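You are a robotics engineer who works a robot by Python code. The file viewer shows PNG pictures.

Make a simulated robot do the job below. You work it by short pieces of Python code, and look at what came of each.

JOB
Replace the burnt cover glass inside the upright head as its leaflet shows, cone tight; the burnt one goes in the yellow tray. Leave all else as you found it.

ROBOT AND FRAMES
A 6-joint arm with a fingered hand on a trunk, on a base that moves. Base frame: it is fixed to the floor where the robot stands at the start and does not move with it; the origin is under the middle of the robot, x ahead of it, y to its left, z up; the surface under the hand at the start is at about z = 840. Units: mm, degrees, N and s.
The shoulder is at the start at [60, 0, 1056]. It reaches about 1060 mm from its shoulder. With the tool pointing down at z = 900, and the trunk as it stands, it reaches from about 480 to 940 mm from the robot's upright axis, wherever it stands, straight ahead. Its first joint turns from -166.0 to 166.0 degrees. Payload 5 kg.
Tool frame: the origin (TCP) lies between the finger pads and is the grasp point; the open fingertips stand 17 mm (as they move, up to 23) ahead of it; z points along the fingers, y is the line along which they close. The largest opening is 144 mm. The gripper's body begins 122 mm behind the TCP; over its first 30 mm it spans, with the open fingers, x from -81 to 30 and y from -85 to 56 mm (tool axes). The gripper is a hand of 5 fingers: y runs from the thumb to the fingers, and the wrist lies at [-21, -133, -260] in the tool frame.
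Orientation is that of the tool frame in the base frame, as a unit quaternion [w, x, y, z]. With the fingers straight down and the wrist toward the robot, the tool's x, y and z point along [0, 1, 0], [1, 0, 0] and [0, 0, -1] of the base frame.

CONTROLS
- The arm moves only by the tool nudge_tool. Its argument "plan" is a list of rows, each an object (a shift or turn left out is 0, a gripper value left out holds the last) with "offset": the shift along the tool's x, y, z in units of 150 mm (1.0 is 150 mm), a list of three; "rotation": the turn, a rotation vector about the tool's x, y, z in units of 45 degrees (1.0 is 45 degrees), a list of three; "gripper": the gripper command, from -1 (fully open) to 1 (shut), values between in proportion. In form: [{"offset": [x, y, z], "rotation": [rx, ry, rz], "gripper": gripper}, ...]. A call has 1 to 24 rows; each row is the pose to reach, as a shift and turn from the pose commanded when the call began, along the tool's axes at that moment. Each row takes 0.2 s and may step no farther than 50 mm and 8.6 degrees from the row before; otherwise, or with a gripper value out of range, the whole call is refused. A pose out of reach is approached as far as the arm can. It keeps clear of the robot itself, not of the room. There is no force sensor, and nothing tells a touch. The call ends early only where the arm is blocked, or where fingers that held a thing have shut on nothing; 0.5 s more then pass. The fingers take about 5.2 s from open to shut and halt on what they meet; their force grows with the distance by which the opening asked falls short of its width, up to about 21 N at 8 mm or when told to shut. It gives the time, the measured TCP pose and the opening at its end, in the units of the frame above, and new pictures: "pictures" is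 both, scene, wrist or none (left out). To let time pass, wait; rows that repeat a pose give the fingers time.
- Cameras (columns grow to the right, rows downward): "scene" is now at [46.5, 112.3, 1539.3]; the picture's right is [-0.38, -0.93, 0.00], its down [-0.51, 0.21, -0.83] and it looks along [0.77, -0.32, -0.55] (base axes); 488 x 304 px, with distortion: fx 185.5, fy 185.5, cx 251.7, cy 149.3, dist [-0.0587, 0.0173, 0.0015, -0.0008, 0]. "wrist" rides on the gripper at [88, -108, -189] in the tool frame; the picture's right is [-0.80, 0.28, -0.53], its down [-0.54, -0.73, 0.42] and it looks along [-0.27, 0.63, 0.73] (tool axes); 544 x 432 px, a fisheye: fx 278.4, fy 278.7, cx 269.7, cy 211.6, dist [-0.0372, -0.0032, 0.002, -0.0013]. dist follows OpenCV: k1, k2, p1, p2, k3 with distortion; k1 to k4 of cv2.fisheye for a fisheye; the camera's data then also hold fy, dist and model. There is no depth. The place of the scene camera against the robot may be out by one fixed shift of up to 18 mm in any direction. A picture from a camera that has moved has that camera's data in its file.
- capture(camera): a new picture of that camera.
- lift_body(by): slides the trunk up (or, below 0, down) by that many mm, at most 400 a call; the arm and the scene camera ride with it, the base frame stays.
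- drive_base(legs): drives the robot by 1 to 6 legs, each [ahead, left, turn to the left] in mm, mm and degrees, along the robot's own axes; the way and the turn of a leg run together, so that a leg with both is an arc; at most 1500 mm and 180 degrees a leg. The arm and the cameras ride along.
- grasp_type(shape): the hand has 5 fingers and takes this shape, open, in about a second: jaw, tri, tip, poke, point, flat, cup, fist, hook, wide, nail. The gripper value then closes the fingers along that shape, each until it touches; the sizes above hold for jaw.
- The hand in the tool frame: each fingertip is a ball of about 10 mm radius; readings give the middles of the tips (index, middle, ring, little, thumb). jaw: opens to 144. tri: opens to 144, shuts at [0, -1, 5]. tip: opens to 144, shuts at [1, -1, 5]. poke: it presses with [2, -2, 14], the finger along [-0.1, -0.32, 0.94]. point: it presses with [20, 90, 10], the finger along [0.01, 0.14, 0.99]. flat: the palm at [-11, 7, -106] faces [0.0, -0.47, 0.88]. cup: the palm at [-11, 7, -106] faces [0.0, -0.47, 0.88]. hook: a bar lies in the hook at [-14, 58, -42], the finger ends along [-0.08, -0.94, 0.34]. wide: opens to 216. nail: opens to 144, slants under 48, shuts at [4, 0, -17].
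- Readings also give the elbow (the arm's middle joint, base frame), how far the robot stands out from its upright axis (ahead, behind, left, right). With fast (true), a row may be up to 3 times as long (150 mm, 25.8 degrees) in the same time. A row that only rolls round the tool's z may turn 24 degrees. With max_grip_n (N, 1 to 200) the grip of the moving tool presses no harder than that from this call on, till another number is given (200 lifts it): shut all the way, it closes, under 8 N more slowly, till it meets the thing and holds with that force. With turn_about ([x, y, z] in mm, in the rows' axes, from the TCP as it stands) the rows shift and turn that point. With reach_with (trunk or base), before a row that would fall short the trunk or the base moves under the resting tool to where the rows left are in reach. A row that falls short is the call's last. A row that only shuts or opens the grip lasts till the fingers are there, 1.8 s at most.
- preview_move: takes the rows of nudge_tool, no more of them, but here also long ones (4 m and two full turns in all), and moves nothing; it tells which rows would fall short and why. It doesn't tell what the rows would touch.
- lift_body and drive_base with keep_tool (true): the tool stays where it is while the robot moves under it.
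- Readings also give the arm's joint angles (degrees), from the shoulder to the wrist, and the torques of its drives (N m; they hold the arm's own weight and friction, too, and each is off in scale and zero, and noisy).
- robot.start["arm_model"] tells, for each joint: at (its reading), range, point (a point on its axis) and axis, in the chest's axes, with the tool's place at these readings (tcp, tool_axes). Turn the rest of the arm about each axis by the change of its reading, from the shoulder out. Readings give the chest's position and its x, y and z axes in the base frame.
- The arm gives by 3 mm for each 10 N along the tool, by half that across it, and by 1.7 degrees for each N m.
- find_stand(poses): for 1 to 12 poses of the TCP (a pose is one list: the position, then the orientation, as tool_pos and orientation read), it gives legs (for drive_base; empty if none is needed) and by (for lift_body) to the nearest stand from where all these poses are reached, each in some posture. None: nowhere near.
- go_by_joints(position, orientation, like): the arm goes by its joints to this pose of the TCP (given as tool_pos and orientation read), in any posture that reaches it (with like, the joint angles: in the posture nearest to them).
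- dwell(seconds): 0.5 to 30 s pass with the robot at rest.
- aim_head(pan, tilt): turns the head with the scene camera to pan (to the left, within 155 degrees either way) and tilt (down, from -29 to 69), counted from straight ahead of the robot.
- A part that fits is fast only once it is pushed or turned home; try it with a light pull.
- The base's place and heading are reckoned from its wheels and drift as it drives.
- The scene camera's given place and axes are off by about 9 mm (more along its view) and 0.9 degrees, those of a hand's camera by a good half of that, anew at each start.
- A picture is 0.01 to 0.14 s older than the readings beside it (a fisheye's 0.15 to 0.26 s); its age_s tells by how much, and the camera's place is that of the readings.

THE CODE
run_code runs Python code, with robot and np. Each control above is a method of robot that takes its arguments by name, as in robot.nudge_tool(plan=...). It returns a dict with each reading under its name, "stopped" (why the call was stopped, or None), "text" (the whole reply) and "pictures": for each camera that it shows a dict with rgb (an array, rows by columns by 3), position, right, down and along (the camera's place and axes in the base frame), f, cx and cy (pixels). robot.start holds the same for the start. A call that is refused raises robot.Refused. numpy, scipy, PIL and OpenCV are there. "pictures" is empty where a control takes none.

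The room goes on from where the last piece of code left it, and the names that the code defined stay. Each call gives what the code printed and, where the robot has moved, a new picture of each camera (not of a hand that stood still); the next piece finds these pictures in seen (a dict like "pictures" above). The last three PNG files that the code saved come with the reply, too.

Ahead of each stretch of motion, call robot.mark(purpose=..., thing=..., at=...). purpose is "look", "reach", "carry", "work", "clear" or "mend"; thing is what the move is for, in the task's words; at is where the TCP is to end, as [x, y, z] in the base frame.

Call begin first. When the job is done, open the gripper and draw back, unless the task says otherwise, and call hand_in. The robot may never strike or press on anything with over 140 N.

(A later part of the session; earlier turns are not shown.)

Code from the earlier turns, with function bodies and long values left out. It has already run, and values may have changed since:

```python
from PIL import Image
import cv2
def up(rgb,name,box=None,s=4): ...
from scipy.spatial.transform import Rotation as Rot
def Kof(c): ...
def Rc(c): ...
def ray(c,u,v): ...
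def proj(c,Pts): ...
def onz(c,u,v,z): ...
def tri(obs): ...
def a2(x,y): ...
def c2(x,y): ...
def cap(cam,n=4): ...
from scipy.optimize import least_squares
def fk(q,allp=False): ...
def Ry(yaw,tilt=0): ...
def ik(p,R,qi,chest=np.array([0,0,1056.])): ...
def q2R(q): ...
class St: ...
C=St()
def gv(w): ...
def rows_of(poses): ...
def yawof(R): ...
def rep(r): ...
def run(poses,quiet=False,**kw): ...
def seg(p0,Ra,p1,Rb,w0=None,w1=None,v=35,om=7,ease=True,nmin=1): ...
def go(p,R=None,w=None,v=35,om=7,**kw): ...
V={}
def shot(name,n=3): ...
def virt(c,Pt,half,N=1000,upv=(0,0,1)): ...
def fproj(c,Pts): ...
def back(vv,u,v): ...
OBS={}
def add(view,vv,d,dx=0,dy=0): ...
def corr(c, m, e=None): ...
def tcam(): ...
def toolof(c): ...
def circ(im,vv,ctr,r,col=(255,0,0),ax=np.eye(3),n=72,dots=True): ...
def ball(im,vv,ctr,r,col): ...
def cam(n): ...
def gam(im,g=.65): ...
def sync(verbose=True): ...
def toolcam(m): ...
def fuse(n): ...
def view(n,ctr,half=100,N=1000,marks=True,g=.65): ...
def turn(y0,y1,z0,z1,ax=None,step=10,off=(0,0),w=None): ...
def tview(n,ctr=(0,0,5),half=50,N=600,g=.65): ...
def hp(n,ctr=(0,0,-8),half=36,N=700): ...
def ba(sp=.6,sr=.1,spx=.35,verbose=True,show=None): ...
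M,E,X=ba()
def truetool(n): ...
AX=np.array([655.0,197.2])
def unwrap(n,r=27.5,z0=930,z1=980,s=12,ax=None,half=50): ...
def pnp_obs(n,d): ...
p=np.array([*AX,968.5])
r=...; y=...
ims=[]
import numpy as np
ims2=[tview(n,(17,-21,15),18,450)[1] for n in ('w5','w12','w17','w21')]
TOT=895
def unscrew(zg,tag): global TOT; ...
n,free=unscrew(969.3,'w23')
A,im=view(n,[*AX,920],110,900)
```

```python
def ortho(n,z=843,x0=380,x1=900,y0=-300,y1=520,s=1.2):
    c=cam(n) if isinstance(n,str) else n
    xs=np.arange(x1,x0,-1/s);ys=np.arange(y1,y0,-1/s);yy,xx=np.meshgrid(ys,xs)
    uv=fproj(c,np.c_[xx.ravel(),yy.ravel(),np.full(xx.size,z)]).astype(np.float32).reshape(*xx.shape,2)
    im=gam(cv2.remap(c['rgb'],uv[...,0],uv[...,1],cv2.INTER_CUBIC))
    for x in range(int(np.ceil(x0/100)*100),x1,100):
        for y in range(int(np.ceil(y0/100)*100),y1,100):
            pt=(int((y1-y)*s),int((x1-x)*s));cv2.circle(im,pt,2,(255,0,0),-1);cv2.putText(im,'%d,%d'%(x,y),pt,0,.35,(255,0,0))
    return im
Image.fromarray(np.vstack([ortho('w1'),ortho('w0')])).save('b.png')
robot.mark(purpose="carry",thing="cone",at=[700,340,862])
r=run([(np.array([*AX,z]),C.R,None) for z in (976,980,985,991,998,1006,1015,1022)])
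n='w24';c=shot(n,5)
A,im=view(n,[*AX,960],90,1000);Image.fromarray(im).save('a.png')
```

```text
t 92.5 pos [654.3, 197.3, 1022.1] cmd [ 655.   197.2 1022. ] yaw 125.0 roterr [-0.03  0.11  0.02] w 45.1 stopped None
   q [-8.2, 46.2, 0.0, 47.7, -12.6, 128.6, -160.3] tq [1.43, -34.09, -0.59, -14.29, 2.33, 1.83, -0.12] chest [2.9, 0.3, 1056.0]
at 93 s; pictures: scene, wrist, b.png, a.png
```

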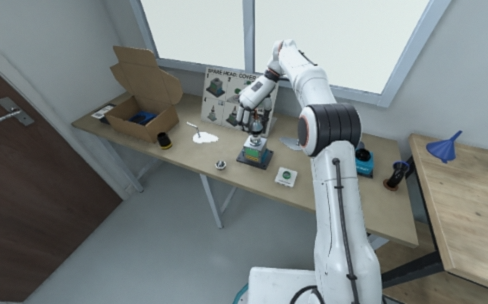

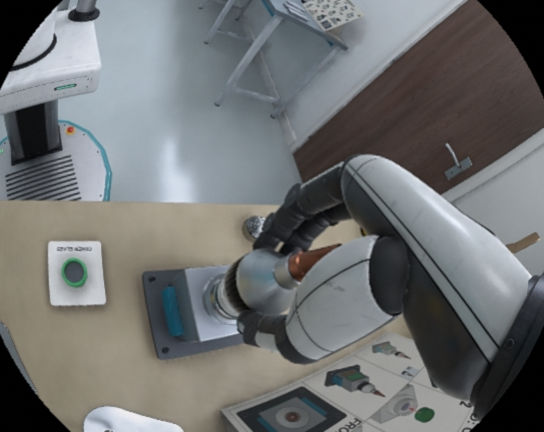

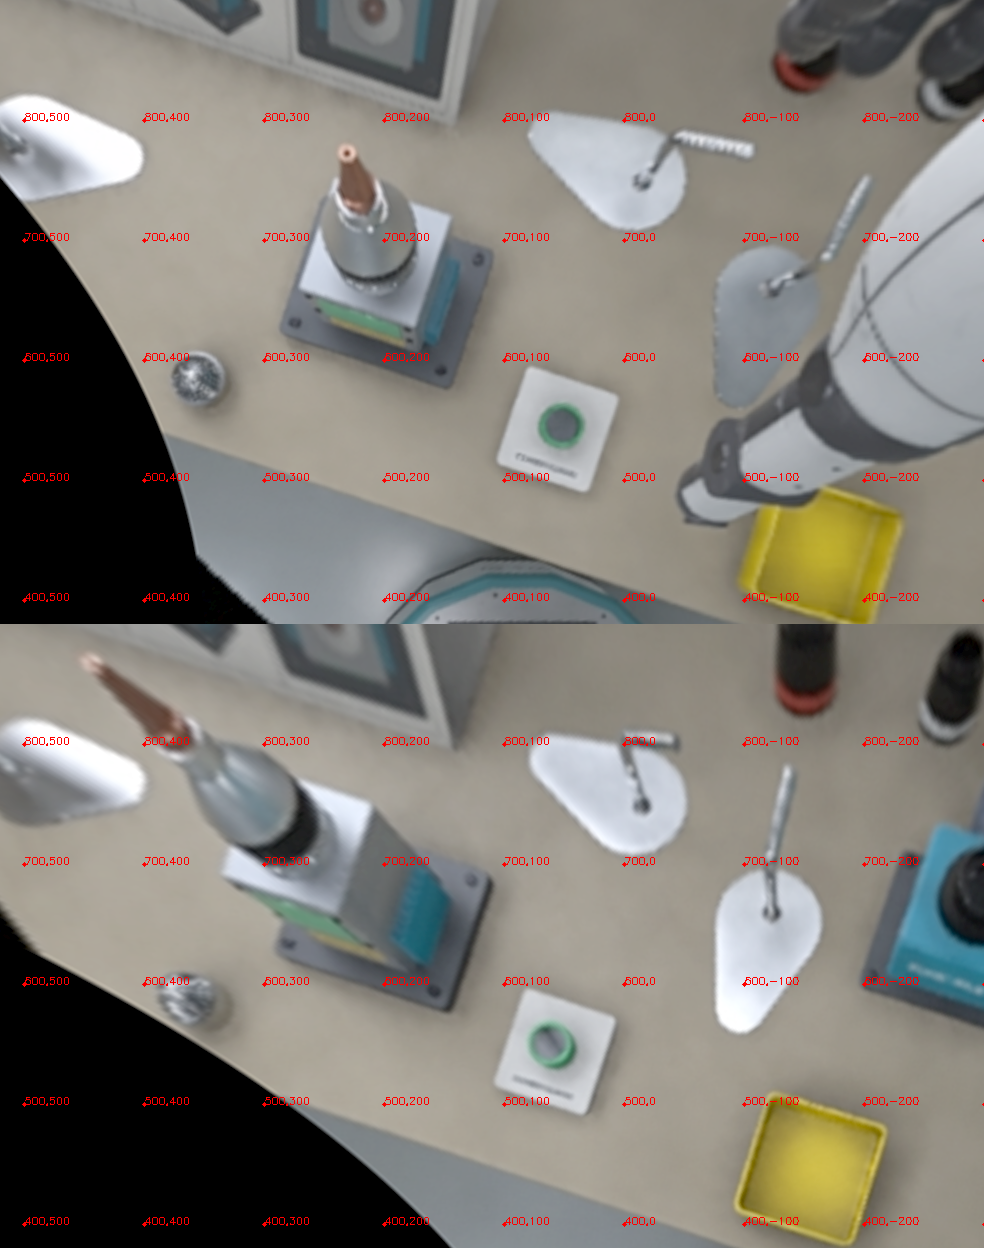

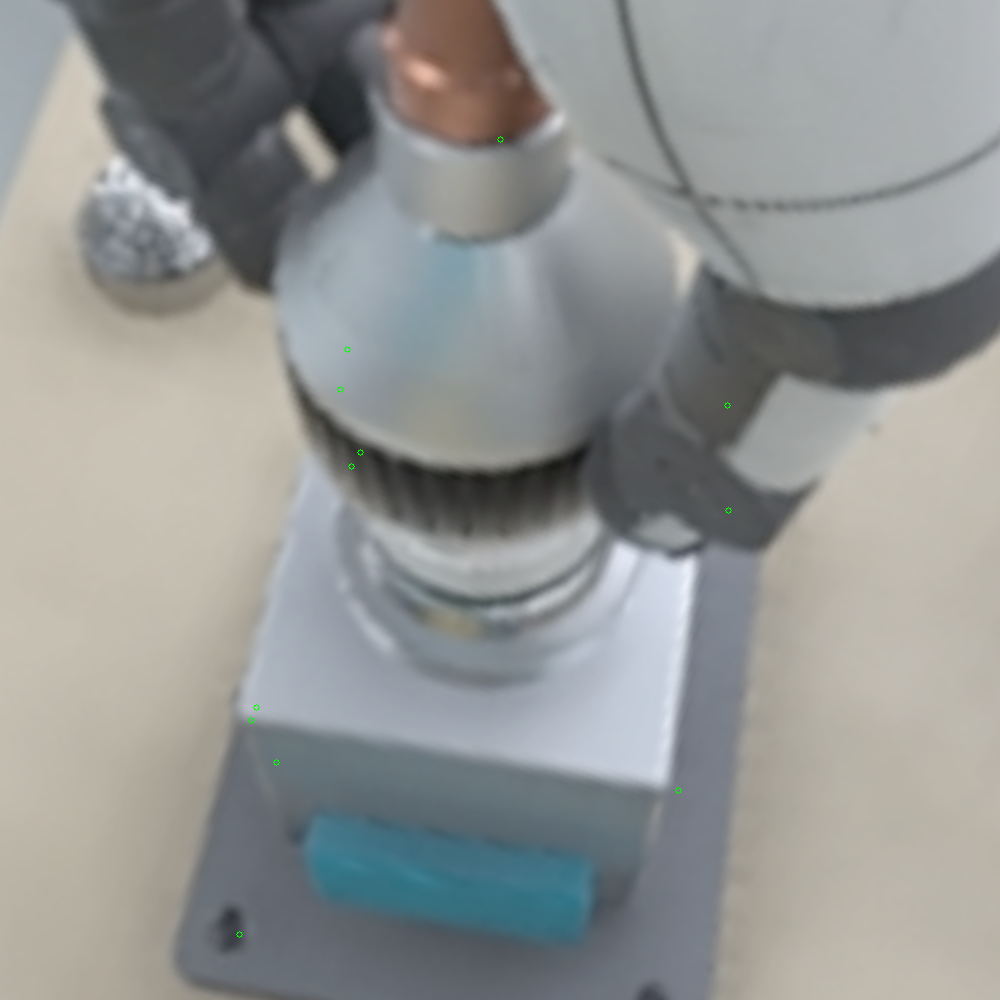

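```python
from scipy.interpolate import CubicSpline, PchipInterpolator
def path(wps,v=32,om=8,w=None):
    # wps: list of (x,y,z,yaw); smooth curve from the commanded pose
    W=np.array([[*C.p,yawof(C.R)]]+[list(a) for a in wps],float)
    d=np.maximum(np.linalg.norm(np.diff(W[:,:3],axis=0),axis=1)/v,np.abs(np.diff(W[:,3]))/om);t=np.r_[0,np.cumsum(d)]
    f=PchipInterpolator(t,W);tt=np.linspace(0,t[-1],600);Q=f(tt)
    dd=np.maximum(np.linalg.norm(np.diff(Q[:,:3],axis=0),axis=1)/v,np.abs(np.diff(Q[:,3]))/om);s=np.r_[0,np.cumsum(dd)]
    n=int(np.ceil(s[-1]))+1;wts=np.ones(n);wts[0]=wts[-1]=.5;ss=np.cumsum(wts)/wts.sum()*s[-1]
    return [(q[:3],Ry(q[3]),w) for q in f(np.interp(ss,s,tt))]
CP=np.array([690.,368.])
robot.mark(purpose="carry",thing="cone",at=[*CP,861])
ps=path([(668,260,1025,75),(686,350,990,25),(*CP,920,2),(*CP,876,0)],om=7.5)
print(len(ps),robot.preview_move(plan=rows_of(ps[:24]))['text'])
r=run(ps)
n='w25';c=shot(n,4)
Image.fromarray(tview(n,half=80,N=900)[1]).save('a.png')
```

```text
19 every row is in reach
fingertips at the last pose, as now bent (base frame): [[723.0, 381.0, 870.0], [722.0, 356.0, 870.0], [684.0, 332.0, 969.0], [683.0, 315.0, 976.0], [654.0, 368.0, 871.0]]
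t 96.7 pos [689.9, 368.0, 877.4] cmd [690. 368. 876.] yaw 0.2 roterr [-0.24  0.24  0.16] w 46.2 stopped None
   q [-34.8, 35.0, 0.0, 87.0, -49.0, 37.9, 53.7] tq [0.98, -33.95, -0.05, -15.27, -0.83, -1.5, -0.13] chest [1.4, 0.7, 1055.3]
at 97 s; pictures: scene, wrist, a.png
```

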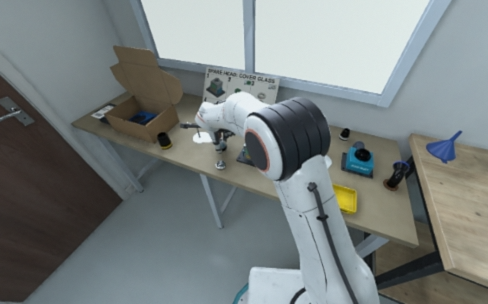

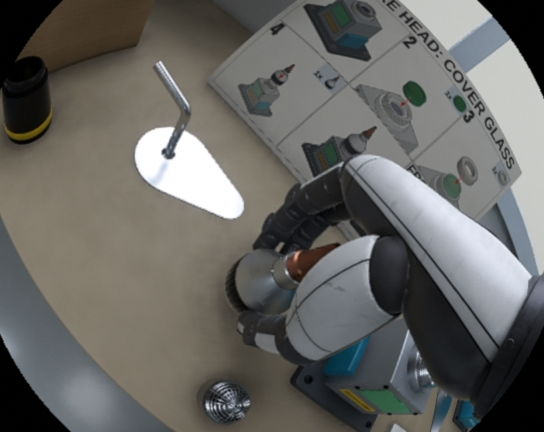

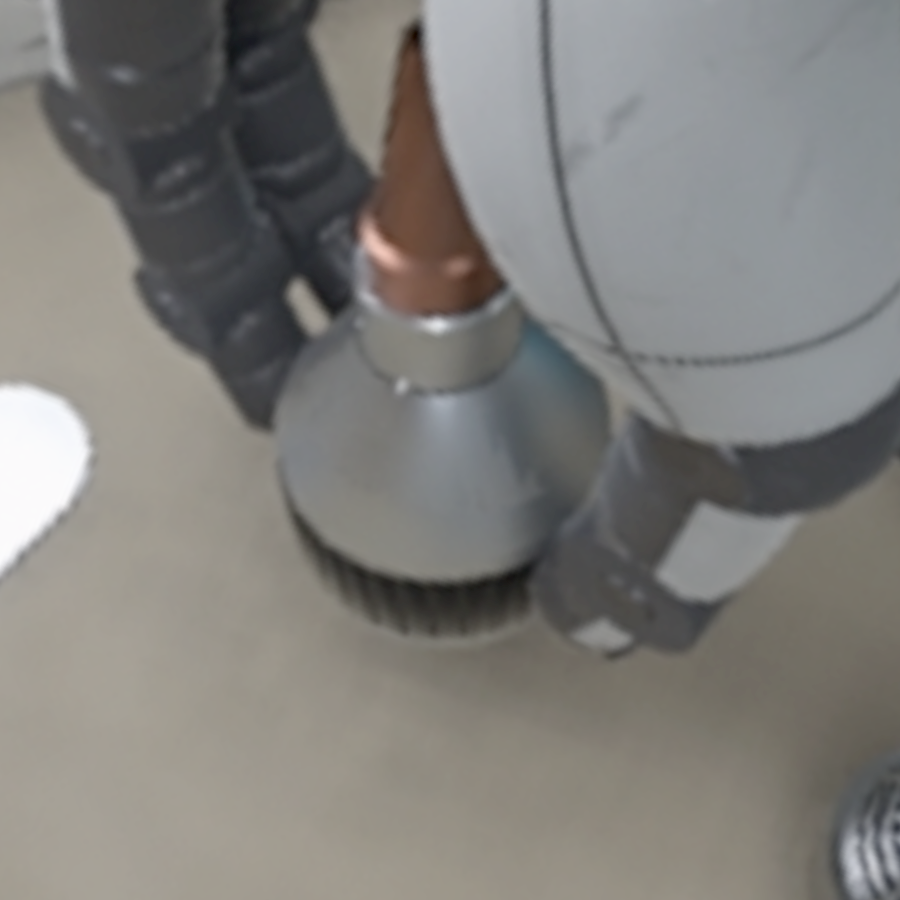

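```python
r=run([(np.array([*CP,z]),C.R,None) for z in (871,866,863,861,859.5)])
n='w26';c=shot(n,4);print(toolof(c)[0])
Image.fromarray(tview(n,half=80,N=900)[1]).save('a.png')
up(gam(V['w25']['rgb']),'b.png',(200,0,440,180),5)
```

```text
t 97.9 pos [688.7, 367.5, 862.3] cmd [690.  368.  859.5] yaw 0.2 roterr [-0.08  0.08  0.16] w 46.6 stopped None
   q [-34.9, 36.2, 0.0, 87.5, -50.6, 36.4, 56.5] tq [1.39, -30.15, -0.24, -13.27, -0.55, -1.26, -0.2] chest [1.0, 0.4, 1055.4]
[688.79 367.69 860.99]
at 98 s; pictures: scene, wrist, a.png, b.png
```

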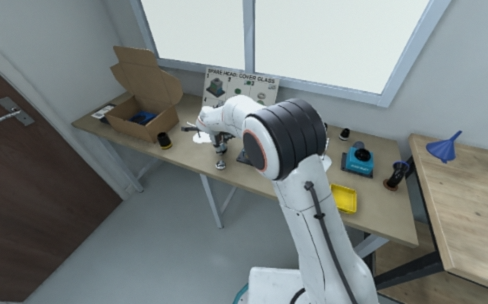

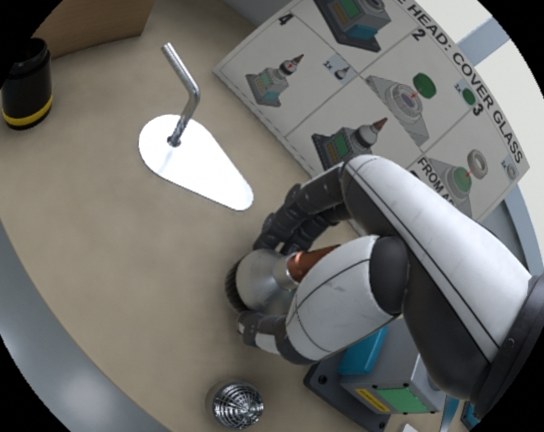

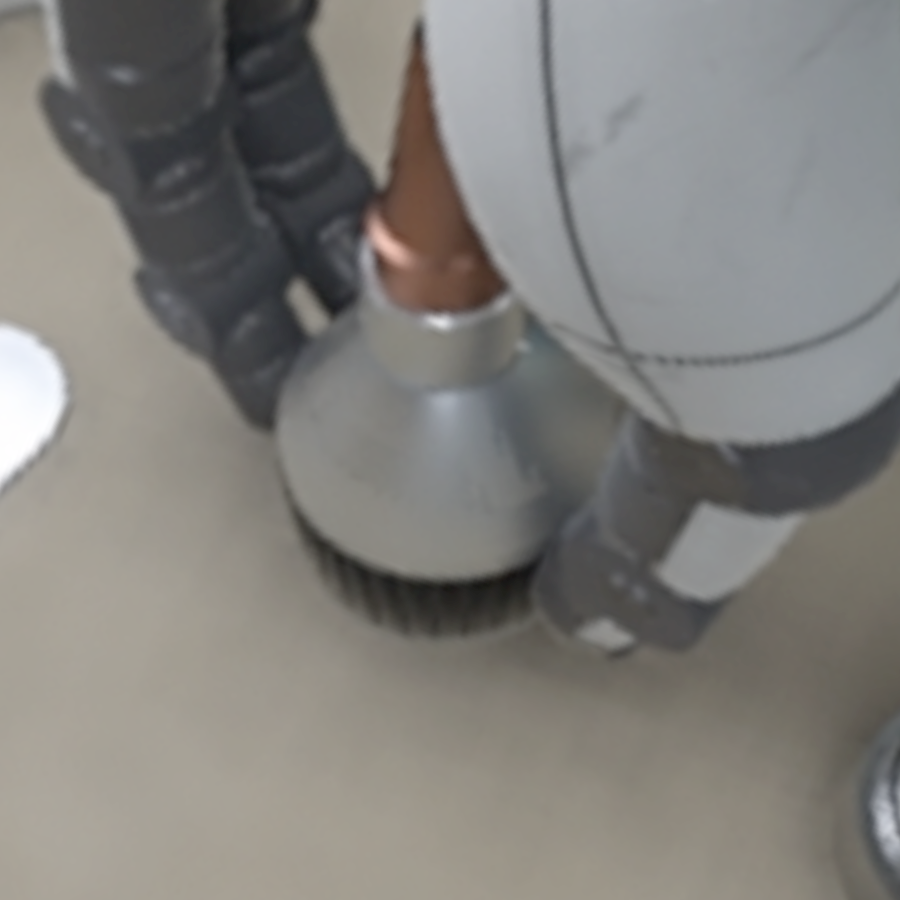

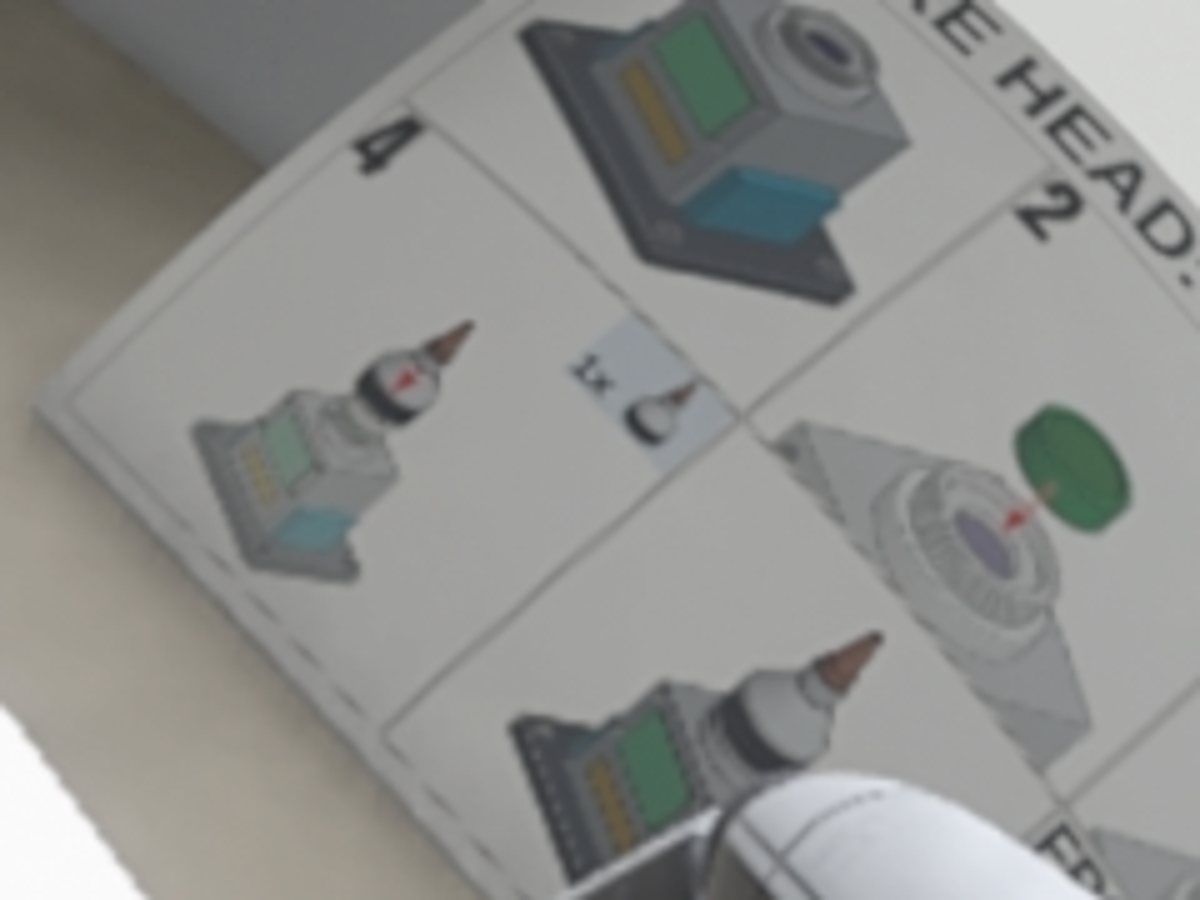

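```python
robot.mark(purpose="clear",thing="cone",at=[*CP,995])
p=np.array([*CP,861.])
r=run([(p,C.R,None),(p,C.R,76),(p,C.R,76)]);assert r['width']>70
c=shot('w27',4)
r=run(seg(C.p,C.R,[*CP,995],C.R,v=30))
c=shot('w28',4)
robot.mark(purpose="reach",thing="ring",at=[*AX,980])
r=run(path([(680,320,1025,-5),(*AX,1025,-25)]))
c=shot('w29',6)
A,im=view('w29',[*AX,930],110,1000);Image.fromarray(im).save('a.png')
B,im=view('w29',[*AX,965],40,1000);Image.fromarray(im).save('b.png')
D,im=view('w28',[*CP,900],90,800);Image.fromarray(np.hstack([im,tview('w27',half=80,N=800)[1]])).save('c.png')
```

```text
t 100.7 pos [690.2, 367.6, 861.6] cmd [690. 368. 861.] yaw 0.2 roterr [-0.08  0.24  0.16] w 76.3 stopped None
   q [-34.9, 36.3, 0.0, 87.3, -50.4, 36.6, 56.2] tq [2.31, -31.54, -0.07, -15.33, -0.59, -1.36, -0.16] chest [1.2, 0.6, 1055.3]
t 102.4 pos [691.0, 367.4, 994.5] cmd [690. 368. 995.] yaw 0.2 roterr [-0.08  0.24  0.16] w 76.4 stopped None
   q [-34.8, 28.4, 0.0, 79.8, -43.1, 51.4, 37.5] tq [1.93, -31.4, -0.57, -16.87, -0.76, -1.79, -0.09] chest [1.2, 0.5, 1055.3]
t 104.2 pos [656.5, 195.8, 1025.6] cmd [ 655.   197.2 1025. ] yaw -24.9 roterr [0.29 0.18 0.09] w 76.4 stopped None
   q [-26.5, 13.5, 0.0, 96.5, -52.8, 59.8, 54.3] tq [1.33, -25.04, 0.07, -15.53, -1.3, -1.28, -0.13] chest [2.5, 1.0, 1055.4]
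at 104 s; pictures: scene, wrist, a.png, b.png, c.png
```

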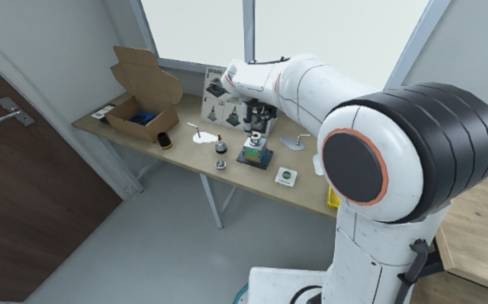

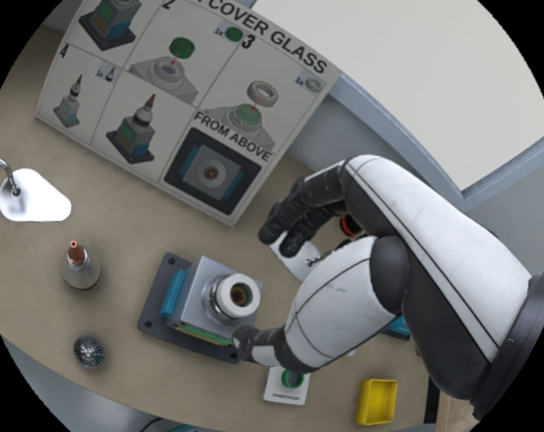

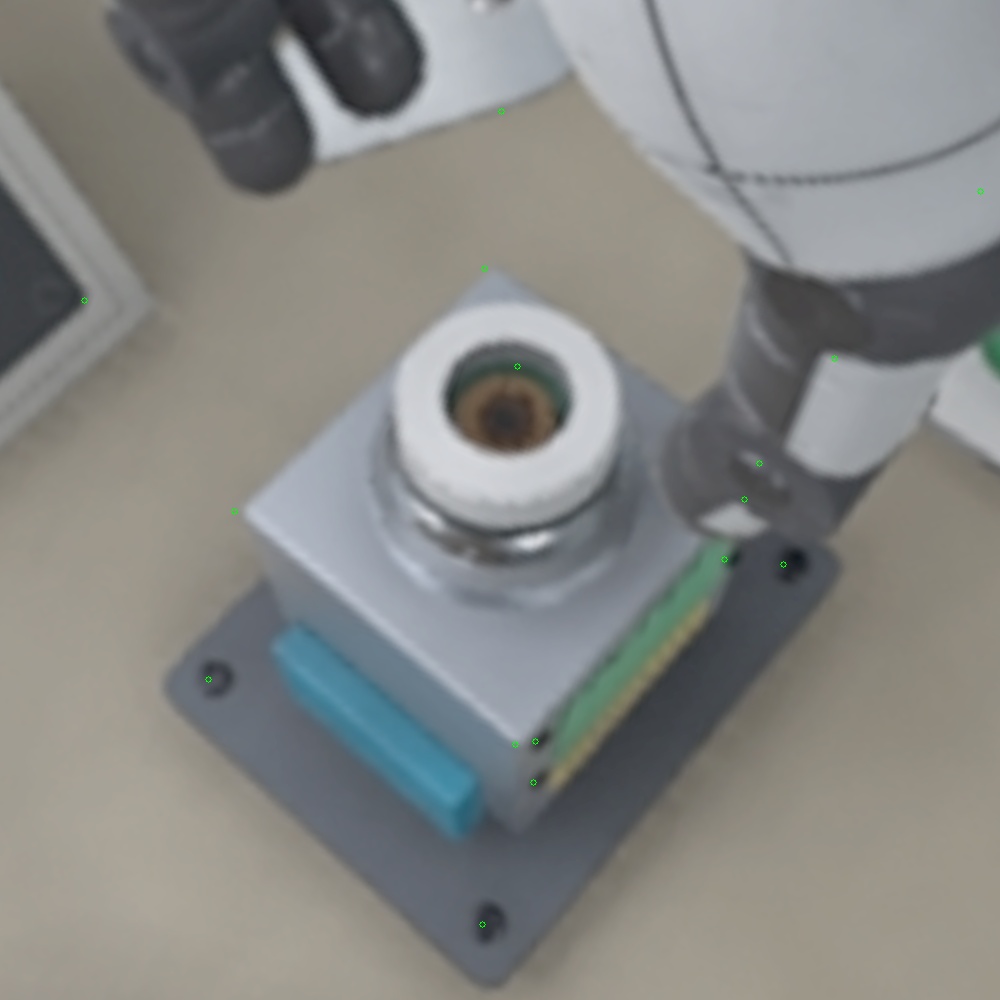

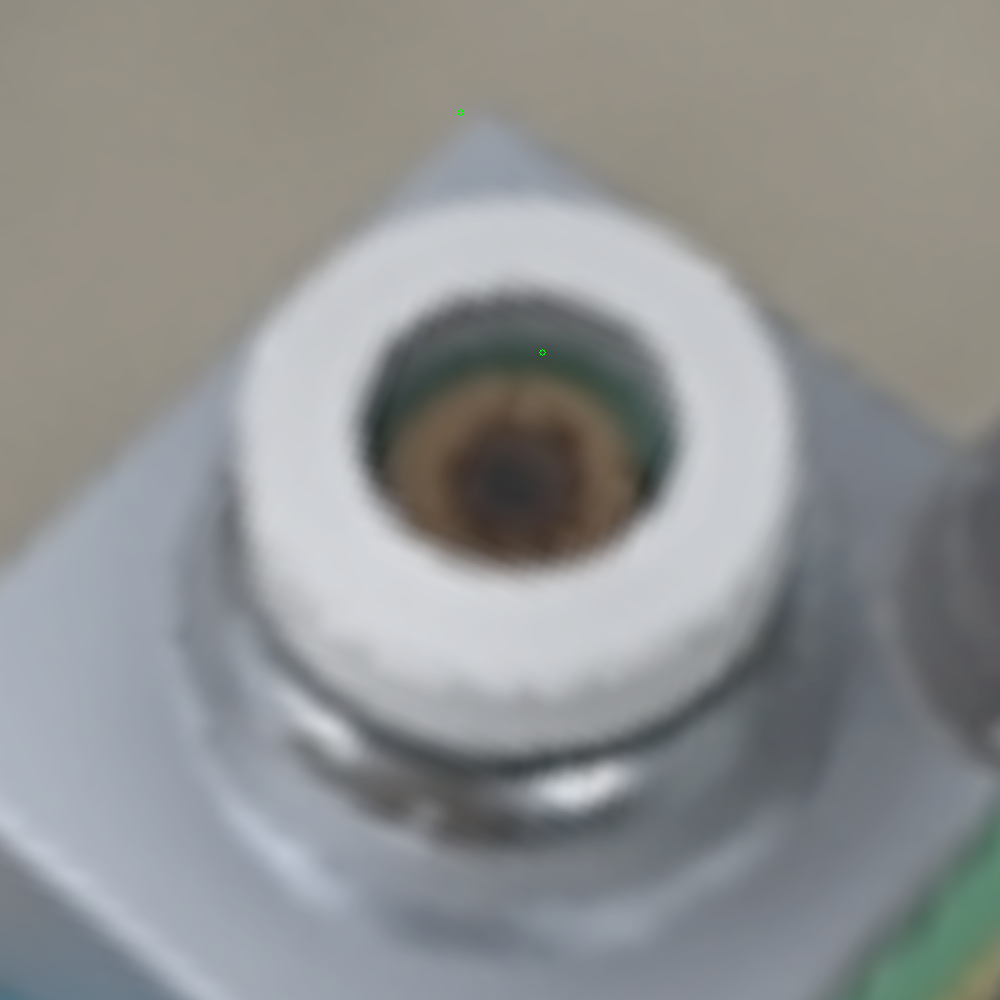

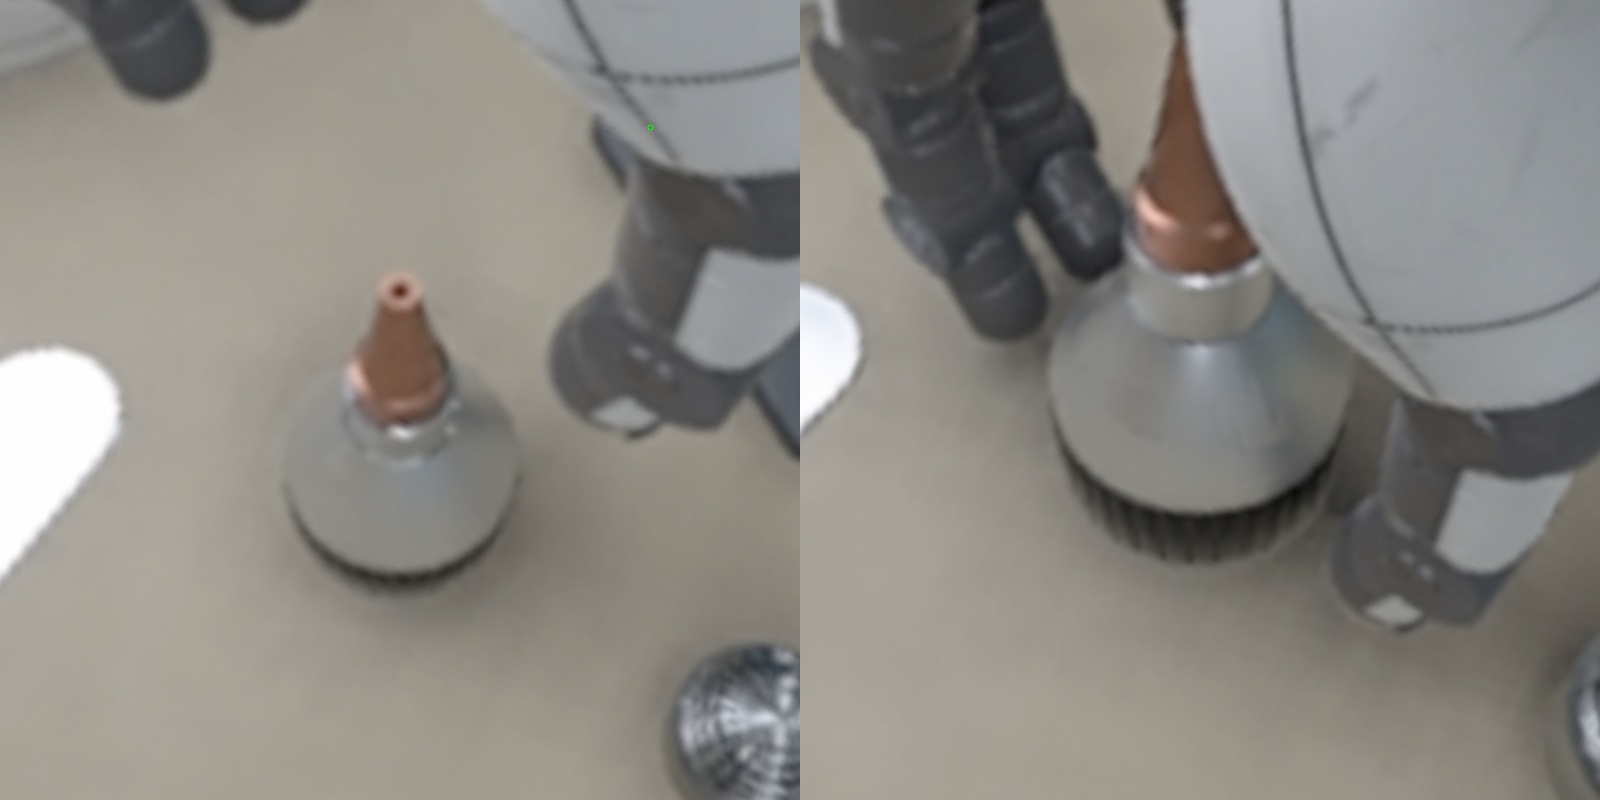

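```python
add('w29',A,dict(tBL=(241,511),tBR=(493,267),tFL=(522,744),bBL=(215,679),bFL=(489,922),bFR=(791,563),s3=(541,739),s4=(540,780)))
add('w28',D,dict(ctip=(400,290)))
Lp=np.array([X[k] for k in('l1','l2','l3','l4')]);Lc=X['lc']
lx=(Lp[1]-Lp[0]+Lp[2]-Lp[3]);lx/=np.linalg.norm(lx);ly=(Lp[3]-Lp[0]+Lp[2]-Lp[1]);ly-=lx*(lx@ly);ly/=np.linalg.norm(ly)
hx=X['tFR']-X['tFL']+X['tBR']-X['tBL'];hx[2]=0;hx/=np.linalg.norm(hx);hy=np.cross([0,0,1],hx)
def patch(c,Pt,ax,ay,half,s=3):
    g=np.arange(-half*s,half*s+1)/s;a,b=np.meshgrid(g,g)
    uv=fproj(c,Pt+np.outer(a.ravel(),ax)+np.outer(b.ravel(),ay)).astype(np.float32).reshape(len(g),len(g),2)
    if uv[...,0].min()<1 or uv[...,1].min()<1 or uv[...,0].max()>542 or uv[...,1].max()>430 or np.hypot(uv[...,0]-270,uv[...,1]-212).max()>290: return None
    return cv2.remap(c['rgb'].astype(np.float32).mean(2),uv[...,0],uv[...,1],cv2.INTER_CUBIC)
def marks():
    L=[(k,X[k],hx,hy,9) for k in('bFL','bFR','bBR','bBL')]+[(k,X[k],hx,hy,12) for k in('pFL','pFR','pBR','pBL')]
    L+=[(k,X[k],lx,ly,14) for k in('lc','l1','l2','l3','l4')]+[(k,X[k],hx,np.array([0,0,1.]),6) for k in('s1','s2','s3','s4')]
    return L
def match(c,cr,Pt,ax,ay,h,srch=7,s=3):
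    T=patch(cr,Pt,ax,ay,h,s);I=patch(c,Pt,ax,ay,h+srch,s)
    if T is None or I is None: return None
    m=cv2.matchTemplate(I,T,cv2.TM_CCOEFF_NORMED);j,i=np.unravel_index(m.argmax(),m.shape)
    if i in(0,m.shape[1]-1) or j in (0,m.shape[0]-1): return None
    di=(m[j,i-1]-m[j,i+1])/(2*(m[j,i-1]-2*m[j,i]+m[j,i+1]));dj=(m[j-1,i]-m[j+1,i])/(2*(m[j-1,i]-2*m[j,i]+m[j+1,i]))
    return m.max(),fproj(c,Pt+ax*((i+di)/s-srch)+ay*((j+dj)/s-srch))[0]
REF=['w1','w2','w3','w4','w5','w6','w7','w8','w9','w10','w11']
def auto(n,sp=.8,sr=.15,verbose=True):
    t,Rt=tcam();c=V[n]
    e2=np.r_[c['tp']+c['tR']@t-c['position'],np.degrees(Rot.from_matrix(c['tR']@Rt@Rc(c).T).as_rotvec())]*.5
    e=e2.copy()
    for it in range(2):
        cc=corr(c,M,e);ob={}
        for k,Pt,ax,ay,h in marks():
            if n in OBS[k]: continue
            d=cc['position']-Pt;d/=np.linalg.norm(d)
            rs=sorted([r for r in REF if r in OBS[k] and r!=n],key=lambda r:-(d@(V[r]['position']-Pt))/np.linalg.norm(V[r]['position']-Pt))[:3]
            ms=[m for m in (match(cc,cam(r),Pt,ax,ay,h,7 if it==0 else 3) for r in rs) if m and m[0]>.82]
            if ms: ob[k]=np.mean([m[1] for m in ms],0)
        for k in X:
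            if n in OBS.get(k,{}): ob[k]=OBS[k][n]
        ks=list(ob);PX=np.array([X[k] for k in ks]);UV=np.array([ob[k] for k in ks])
        f=lambda e:np.r_[(e-e2)[:3]/sp,(e-e2)[3:]/sr,((fproj(corr(c,M,e),PX)-UV)/.3).ravel()]
        e=least_squares(f,e,loss='soft_l1',f_scale=1.5).x
    E[n]=e;c['auto']=ob
    p,R=truetool(n)
    if verbose:
        rr=np.linalg.norm(fproj(cam(n),PX)-UV,axis=1)
        print(n,'e',e,' '.join('%s:%.1f'%(k,a) for k,a in zip(ks,rr)))
        print('   true',p,'true-cmd',p-c['cp'],np.degrees(Rot.from_matrix(R@c['cR'].T).as_rotvec()))
    return p,R
for n in ('w29','w24','w23_2','w23_1','w23_0','w22_2','w19_1','w19_0','w18','w15','w14','w13'):
    auto(n,*( (.8,.15) if n in('w29','w24') else (3,1)))
```

```text
w29 e [-0.13 -0.46  0.45  0.23 -0.23  0.22] pFL:0.1 pFR:0.3 lc:0.1 l1:0.1 l2:0.1 l3:0.2 l4:0.1 tFL:0.1 tBR:0.2 bFL:0.1 bFR:0.1 s3:0.3 s4:0.1 tBL:0.3 bBL:0.4
   true [ 655.53  197.26 1025.16] true-cmd [0.53 0.06 0.16] [ 0.43 -0.02  0.12]
w24 e [ 1.09 -0.43 -0.47 -0.12 -0.14  0.01] bFR:0.0 bBR:0.1 pFL:0.1 pFR:0.2 pBR:0.1 pBL:0.1 lc:0.0 l1:0.1 l3:0.1 l4:0.0
   true [ 654.6   196.99 1022.29] true-cmd [-0.4  -0.21  0.29] [-0.09  0.04  0.1 ]
w23_2 e [ 1.23  0.07  0.64 -0.15  0.07  0.06] bFR:0.1 bBR:0.1 pFL:0.3 pFR:0.2 pBR:0.1 pBL:0.2 l1:0.0 l4:0.0
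   true [655.47 197.64 972.34] true-cmd [ 0.47  0.44 -1.06] [-0.14  0.12  0.15]
w23_1 e [-1.46  6.83 -0.97 -0.19 -0.26 -2.74] bFL:0.2 bFR:0.2 bBR:0.2 pFL:0.5 pBL:0.2 s1:0.1 s2:0.1 s3:0.2 s4:0.1
   true [655.85 196.98 970.28] true-cmd [ 0.85 -0.22 -2.82] [-0.38 -0.55 -2.72]
w23_0 e [ 3.42  3.47 -1.41 -0.33  0.3  -1.52] bFL:0.4 bFR:0.2 bBL:0.1 pBR:0.3 pBL:0.9 lc:0.2 l1:0.4 l2:0.1 l4:0.0 s2:0.4 s3:0.5 s4:0.3
   true [654.87 196.88 969.26] true-cmd [-0.13 -0.32 -3.54] [-0.43  0.1  -1.34]
w22_2 e [-0.97 -1.17 -0.74  0.19 -0.32 -0.04] bFR:0.1 bBR:0.1 pFL:0.2 pFR:0.1 pBR:0.0 pBL:0.1 l1:0.0 l4:0.1
   true [655.47 198.18 969.47] true-cmd [ 0.47  0.98 -3.13] [ 0.28 -0.18 -0.11]
w19_1 e [ 0.61 -1.02 -0.08  0.12 -0.08  0.  ] bFR:0.2 bBR:0.2 pFL:0.2 pFR:0.2 pBR:0.2 pBL:0.1 l1:0.0 l4:0.1
   true [655.98 197.62 968.63] true-cmd [ 0.98  0.42 -2.77] [ 0.24 -0.33  0.12]
w19_0 e [-1.07  3.91 -1.04 -0.35 -0.33 -1.07] bFL:0.2 bFR:0.2 bBR:0.2 pFL:0.4 pBL:0.1 s1:0.1 s2:0.1 s3:0.2 s4:0.1
   true [655.38 197.15 967.97] true-cmd [ 0.38 -0.05 -3.13] [-0.43 -0.33 -0.92]
w18 e [ 0.85  2.96 -2.01 -0.3  -0.15 -1.26] bFL:0.2 bFR:0.2 bBL:0.2 pBR:0.1 pBL:0.1 lc:0.1 l1:0.3 l4:0.1 s2:0.3 s3:0.3 s4:0.4
   true [654.8  196.99 967.21] true-cmd [-0.2  -0.21 -3.59] [-0.25  0.15 -1.14]
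w15 e [-4.93  0.17  1.54  0.18  0.16 -2.14] bFR:0.2 bBR:0.1 pFL:0.2 pFR:0.1 pBR:0.1 pBL:0.0 l1:0.1 l4:0.2
   true [654.92 197.31 968.36] true-cmd [-0.08  0.11 -2.24] [ 0.41  0.03 -2.42]
w14 e [-0.14  1.1   0.1  -0.12 -0.01 -0.49] bFL:0.2 bFR:0.2 bBR:0.1 pFL:0.4 pBL:0.2 s1:0.1 s2:0.1 s3:0.2 s4:0.1
   true [654.77 197.63 967.19] true-cmd [-0.23  0.43 -3.11] [ 0.05 -0.2  -0.44]
w13 e [ 0.09  1.6  -1.52 -0.   -0.08 -0.93] bFL:0.2 bFR:0.3 bBL:0.1 pBR:0.1 pBL:0.1 lc:0.0 l1:0.2 l4:0.1 s3:0.2 s4:0.2
   true [655.11 197.54 966.58] true-cmd [ 0.11  0.34 -3.42] [-0.33 -0.1  -0.61]
at 104 s; pictures: none, as the robot has not moved
```

```python
from scipy.ndimage import map_coordinates, gaussian_filter1d
def fitcirc(c,ctr,r,sign,feat=None,arc=None,span=2.5,it=3,quiet=False):
    # edge of a level circle at height ctr[2]; sign=-1: feature falls outward. arc: degrees from the direction toward the camera
    img=c['rgb'].astype(float);F=img.mean(2) if feat is None else feat(img)
    ctr=np.array(ctr,float)
    a0=np.arctan2(*(c['position'][:2]-ctr[:2])[::-1])
    a=a0+np.radians(np.concatenate([np.arange(p,q,4) for p,q in (arc or [(0,360)])]))
    for k in range(it):
        rr=r+np.arange(-span,span+.01,.1);pts=[];w=[]
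        for t in a:
            Pp=ctr+np.outer(rr,[np.cos(t),np.sin(t),0]);uv=fproj(c,Pp)
            g=sign*gaussian_filter1d(map_coordinates(F,[uv[:,1],uv[:,0]],order=1),3,order=1,mode='nearest');i=g.argmax()
            if 1<i<len(rr)-2: pts.append(Pp[i,:2]);w.append(g[i])
        pts=np.array(pts)
        s=least_squares(lambda x:np.hypot(*(pts-x[:2]).T)-x[2],[*ctr[:2],r],loss='cauchy',f_scale=.25)
        ctr[:2]=s.x[:2];r=s.x[2];span=max(1.5,span*.7)
    if not quiet: print('circle',ctr,'r %.2f'%r,'n',len(pts),'mad %.2f'%np.median(abs(s.fun)))
    return ctr,r
def onaxis(c,ctr,r,ax):
    d=ctr-c['position'];k=(np.array(ax)-c['position'][:2])@d[:2]/(d[:2]@d[:2]);return c['position']+k*d,r*k
c=cam('w29')
print(onaxis(c,*fitcirc(c,[*AX,973],12.7,1),AX))
print(onaxis(c,*fitcirc(c,[*AX,973],22,-1,arc=[(90,270)]),AX))
ims=[]
for n in ('w29','w24'):
    vv,im=view(n,[*AX,962],40,900,False,.9)
    for z,r,col in ((973,22,(255,0,0)),(973,12.7,(255,0,0)),(962,22,(0,255,0)),(957,22,(0,0,255)),(948,22,(255,255,0)),(948,27.5,(255,0,255)),(937,27.5,(0,255,255))): circ(im,vv,[*AX,z],r,col,n=48)
    ims.append(im)
Image.fromarray(np.hstack(ims)).save('a.png')
```

```text
circle [655.83 195.28 973.  ] r 12.71 n 90 mad 0.11
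(array([655.03, 197.21, 976.79]), np.float64(12.51707248564387))
circle [655.94 195.8  973.  ] r 21.75 n 45 mad 0.12
(array([655.31, 197.33, 976.  ]), np.float64(21.483715333258374))
at 104 s; pictures: a.png
```

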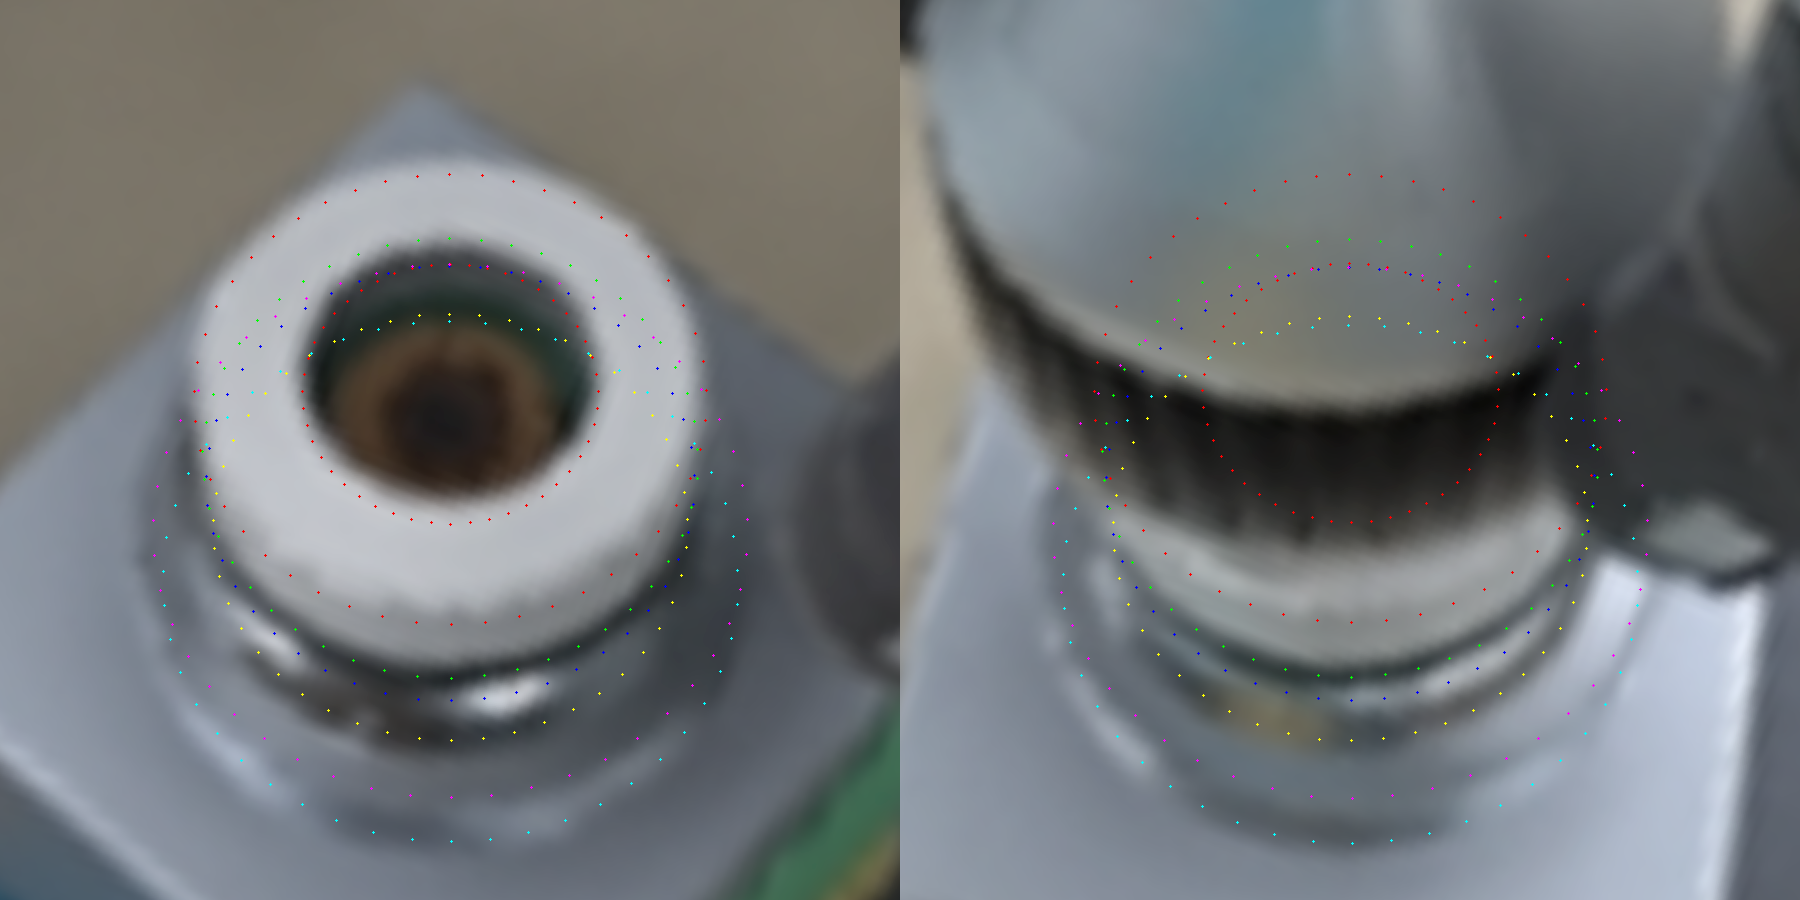

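```python
def settle(ps): return ps+[(ps[-1][0],ps[-1][1],None)]
robot.mark(purpose="reach",thing="ring",at=[*AX,977.5])
ps=seg(C.p,C.R,[*AX,977.5],C.R,None,62,v=14)
r=run(settle(ps))
c=shot('w30',5);auto('w30')
c=cam('w30');print(onaxis(c,*fitcirc(c,[*AX,976.5],12.5,1),AX))
r=run([(C.p,C.R,0)]*2,max_grip_n=10)
c=shot('w31',5);auto('w31');print(c['tips'])
c=cam('w31');print(onaxis(c,*fitcirc(c,[*AX,976.5],12.5,1),AX))
Image.fromarray(np.hstack([tview(n,N=900)[1] for n in('w30','w31')])).save('a.png')
```

```text
t 105.7 pos [655.5, 196.3, 977.3] cmd [655.  197.2 977.5] yaw -24.9 roterr [0.04 0.16 0.09] w 62.6 stopped None
   q [-26.5, 15.9, 0.0, 100.3, -54.6, 54.3, 61.0] tq [0.77, -26.43, -0.44, -15.43, -1.24, -1.18, -0.16] chest [2.5, 1.0, 1055.4]
w30 e [ 0.21 -1.09 -1.1   0.05 -0.01 -0.06] bFL:0.1 bFR:1.1 bBL:0.0 pFL:0.2 pFR:0.3 lc:0.1 l1:0.1 l2:0.1 l3:0.1 l4:0.2
   true [655.1  196.5  976.56] true-cmd [ 0.1  -0.7  -0.94] [0.01 0.26 0.02]
circle [654.67 197.07 976.5 ] r 12.60 n 90 mad 0.11
(array([654.67, 197.07, 976.5 ]), np.float64(12.602431422992398))
t 108.0 pos [655.6, 196.3, 977.5] cmd [655.  197.2 977.5] yaw -24.9 roterr [0.04 0.16 0.09] w 37.0 stopped None
   q [-26.6, 15.9, 0.0, 100.3, -54.6, 54.3, 61.0] tq [1.69, -25.78, -0.42, -15.32, -1.19, -1.17, -0.2] chest [2.5, 1.0, 1055.4]
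w31 e [ 0.02 -1.06 -0.43  0.07 -0.07 -0.08] bFL:0.1 bFR:0.2 bBL:0.0 pFL:0.1 pFR:0.2 pBR:0.3 lc:0.1 l1:0.1 l2:0.1 l3:0.1 l4:0.1
   true [655.16 196.55 977.35] true-cmd [ 0.16 -0.65 -0.15] [ 0.03  0.18 -0.  ]
[[ 13.   27.8   5.8]
 [-11.7  26.5   5.3]
 [-34.4  -9.1 -88.6]
 [-52.2  -9.  -97.6]
 [  0.1 -29.5   3.3]]
circle [656.13 196.68 976.5 ] r 12.59 n 90 mad 0.11
(array([655.78, 197.52, 977.81]), np.float64(12.509052161294132))
at 108 s; pictures: scene, wrist, a.png
```

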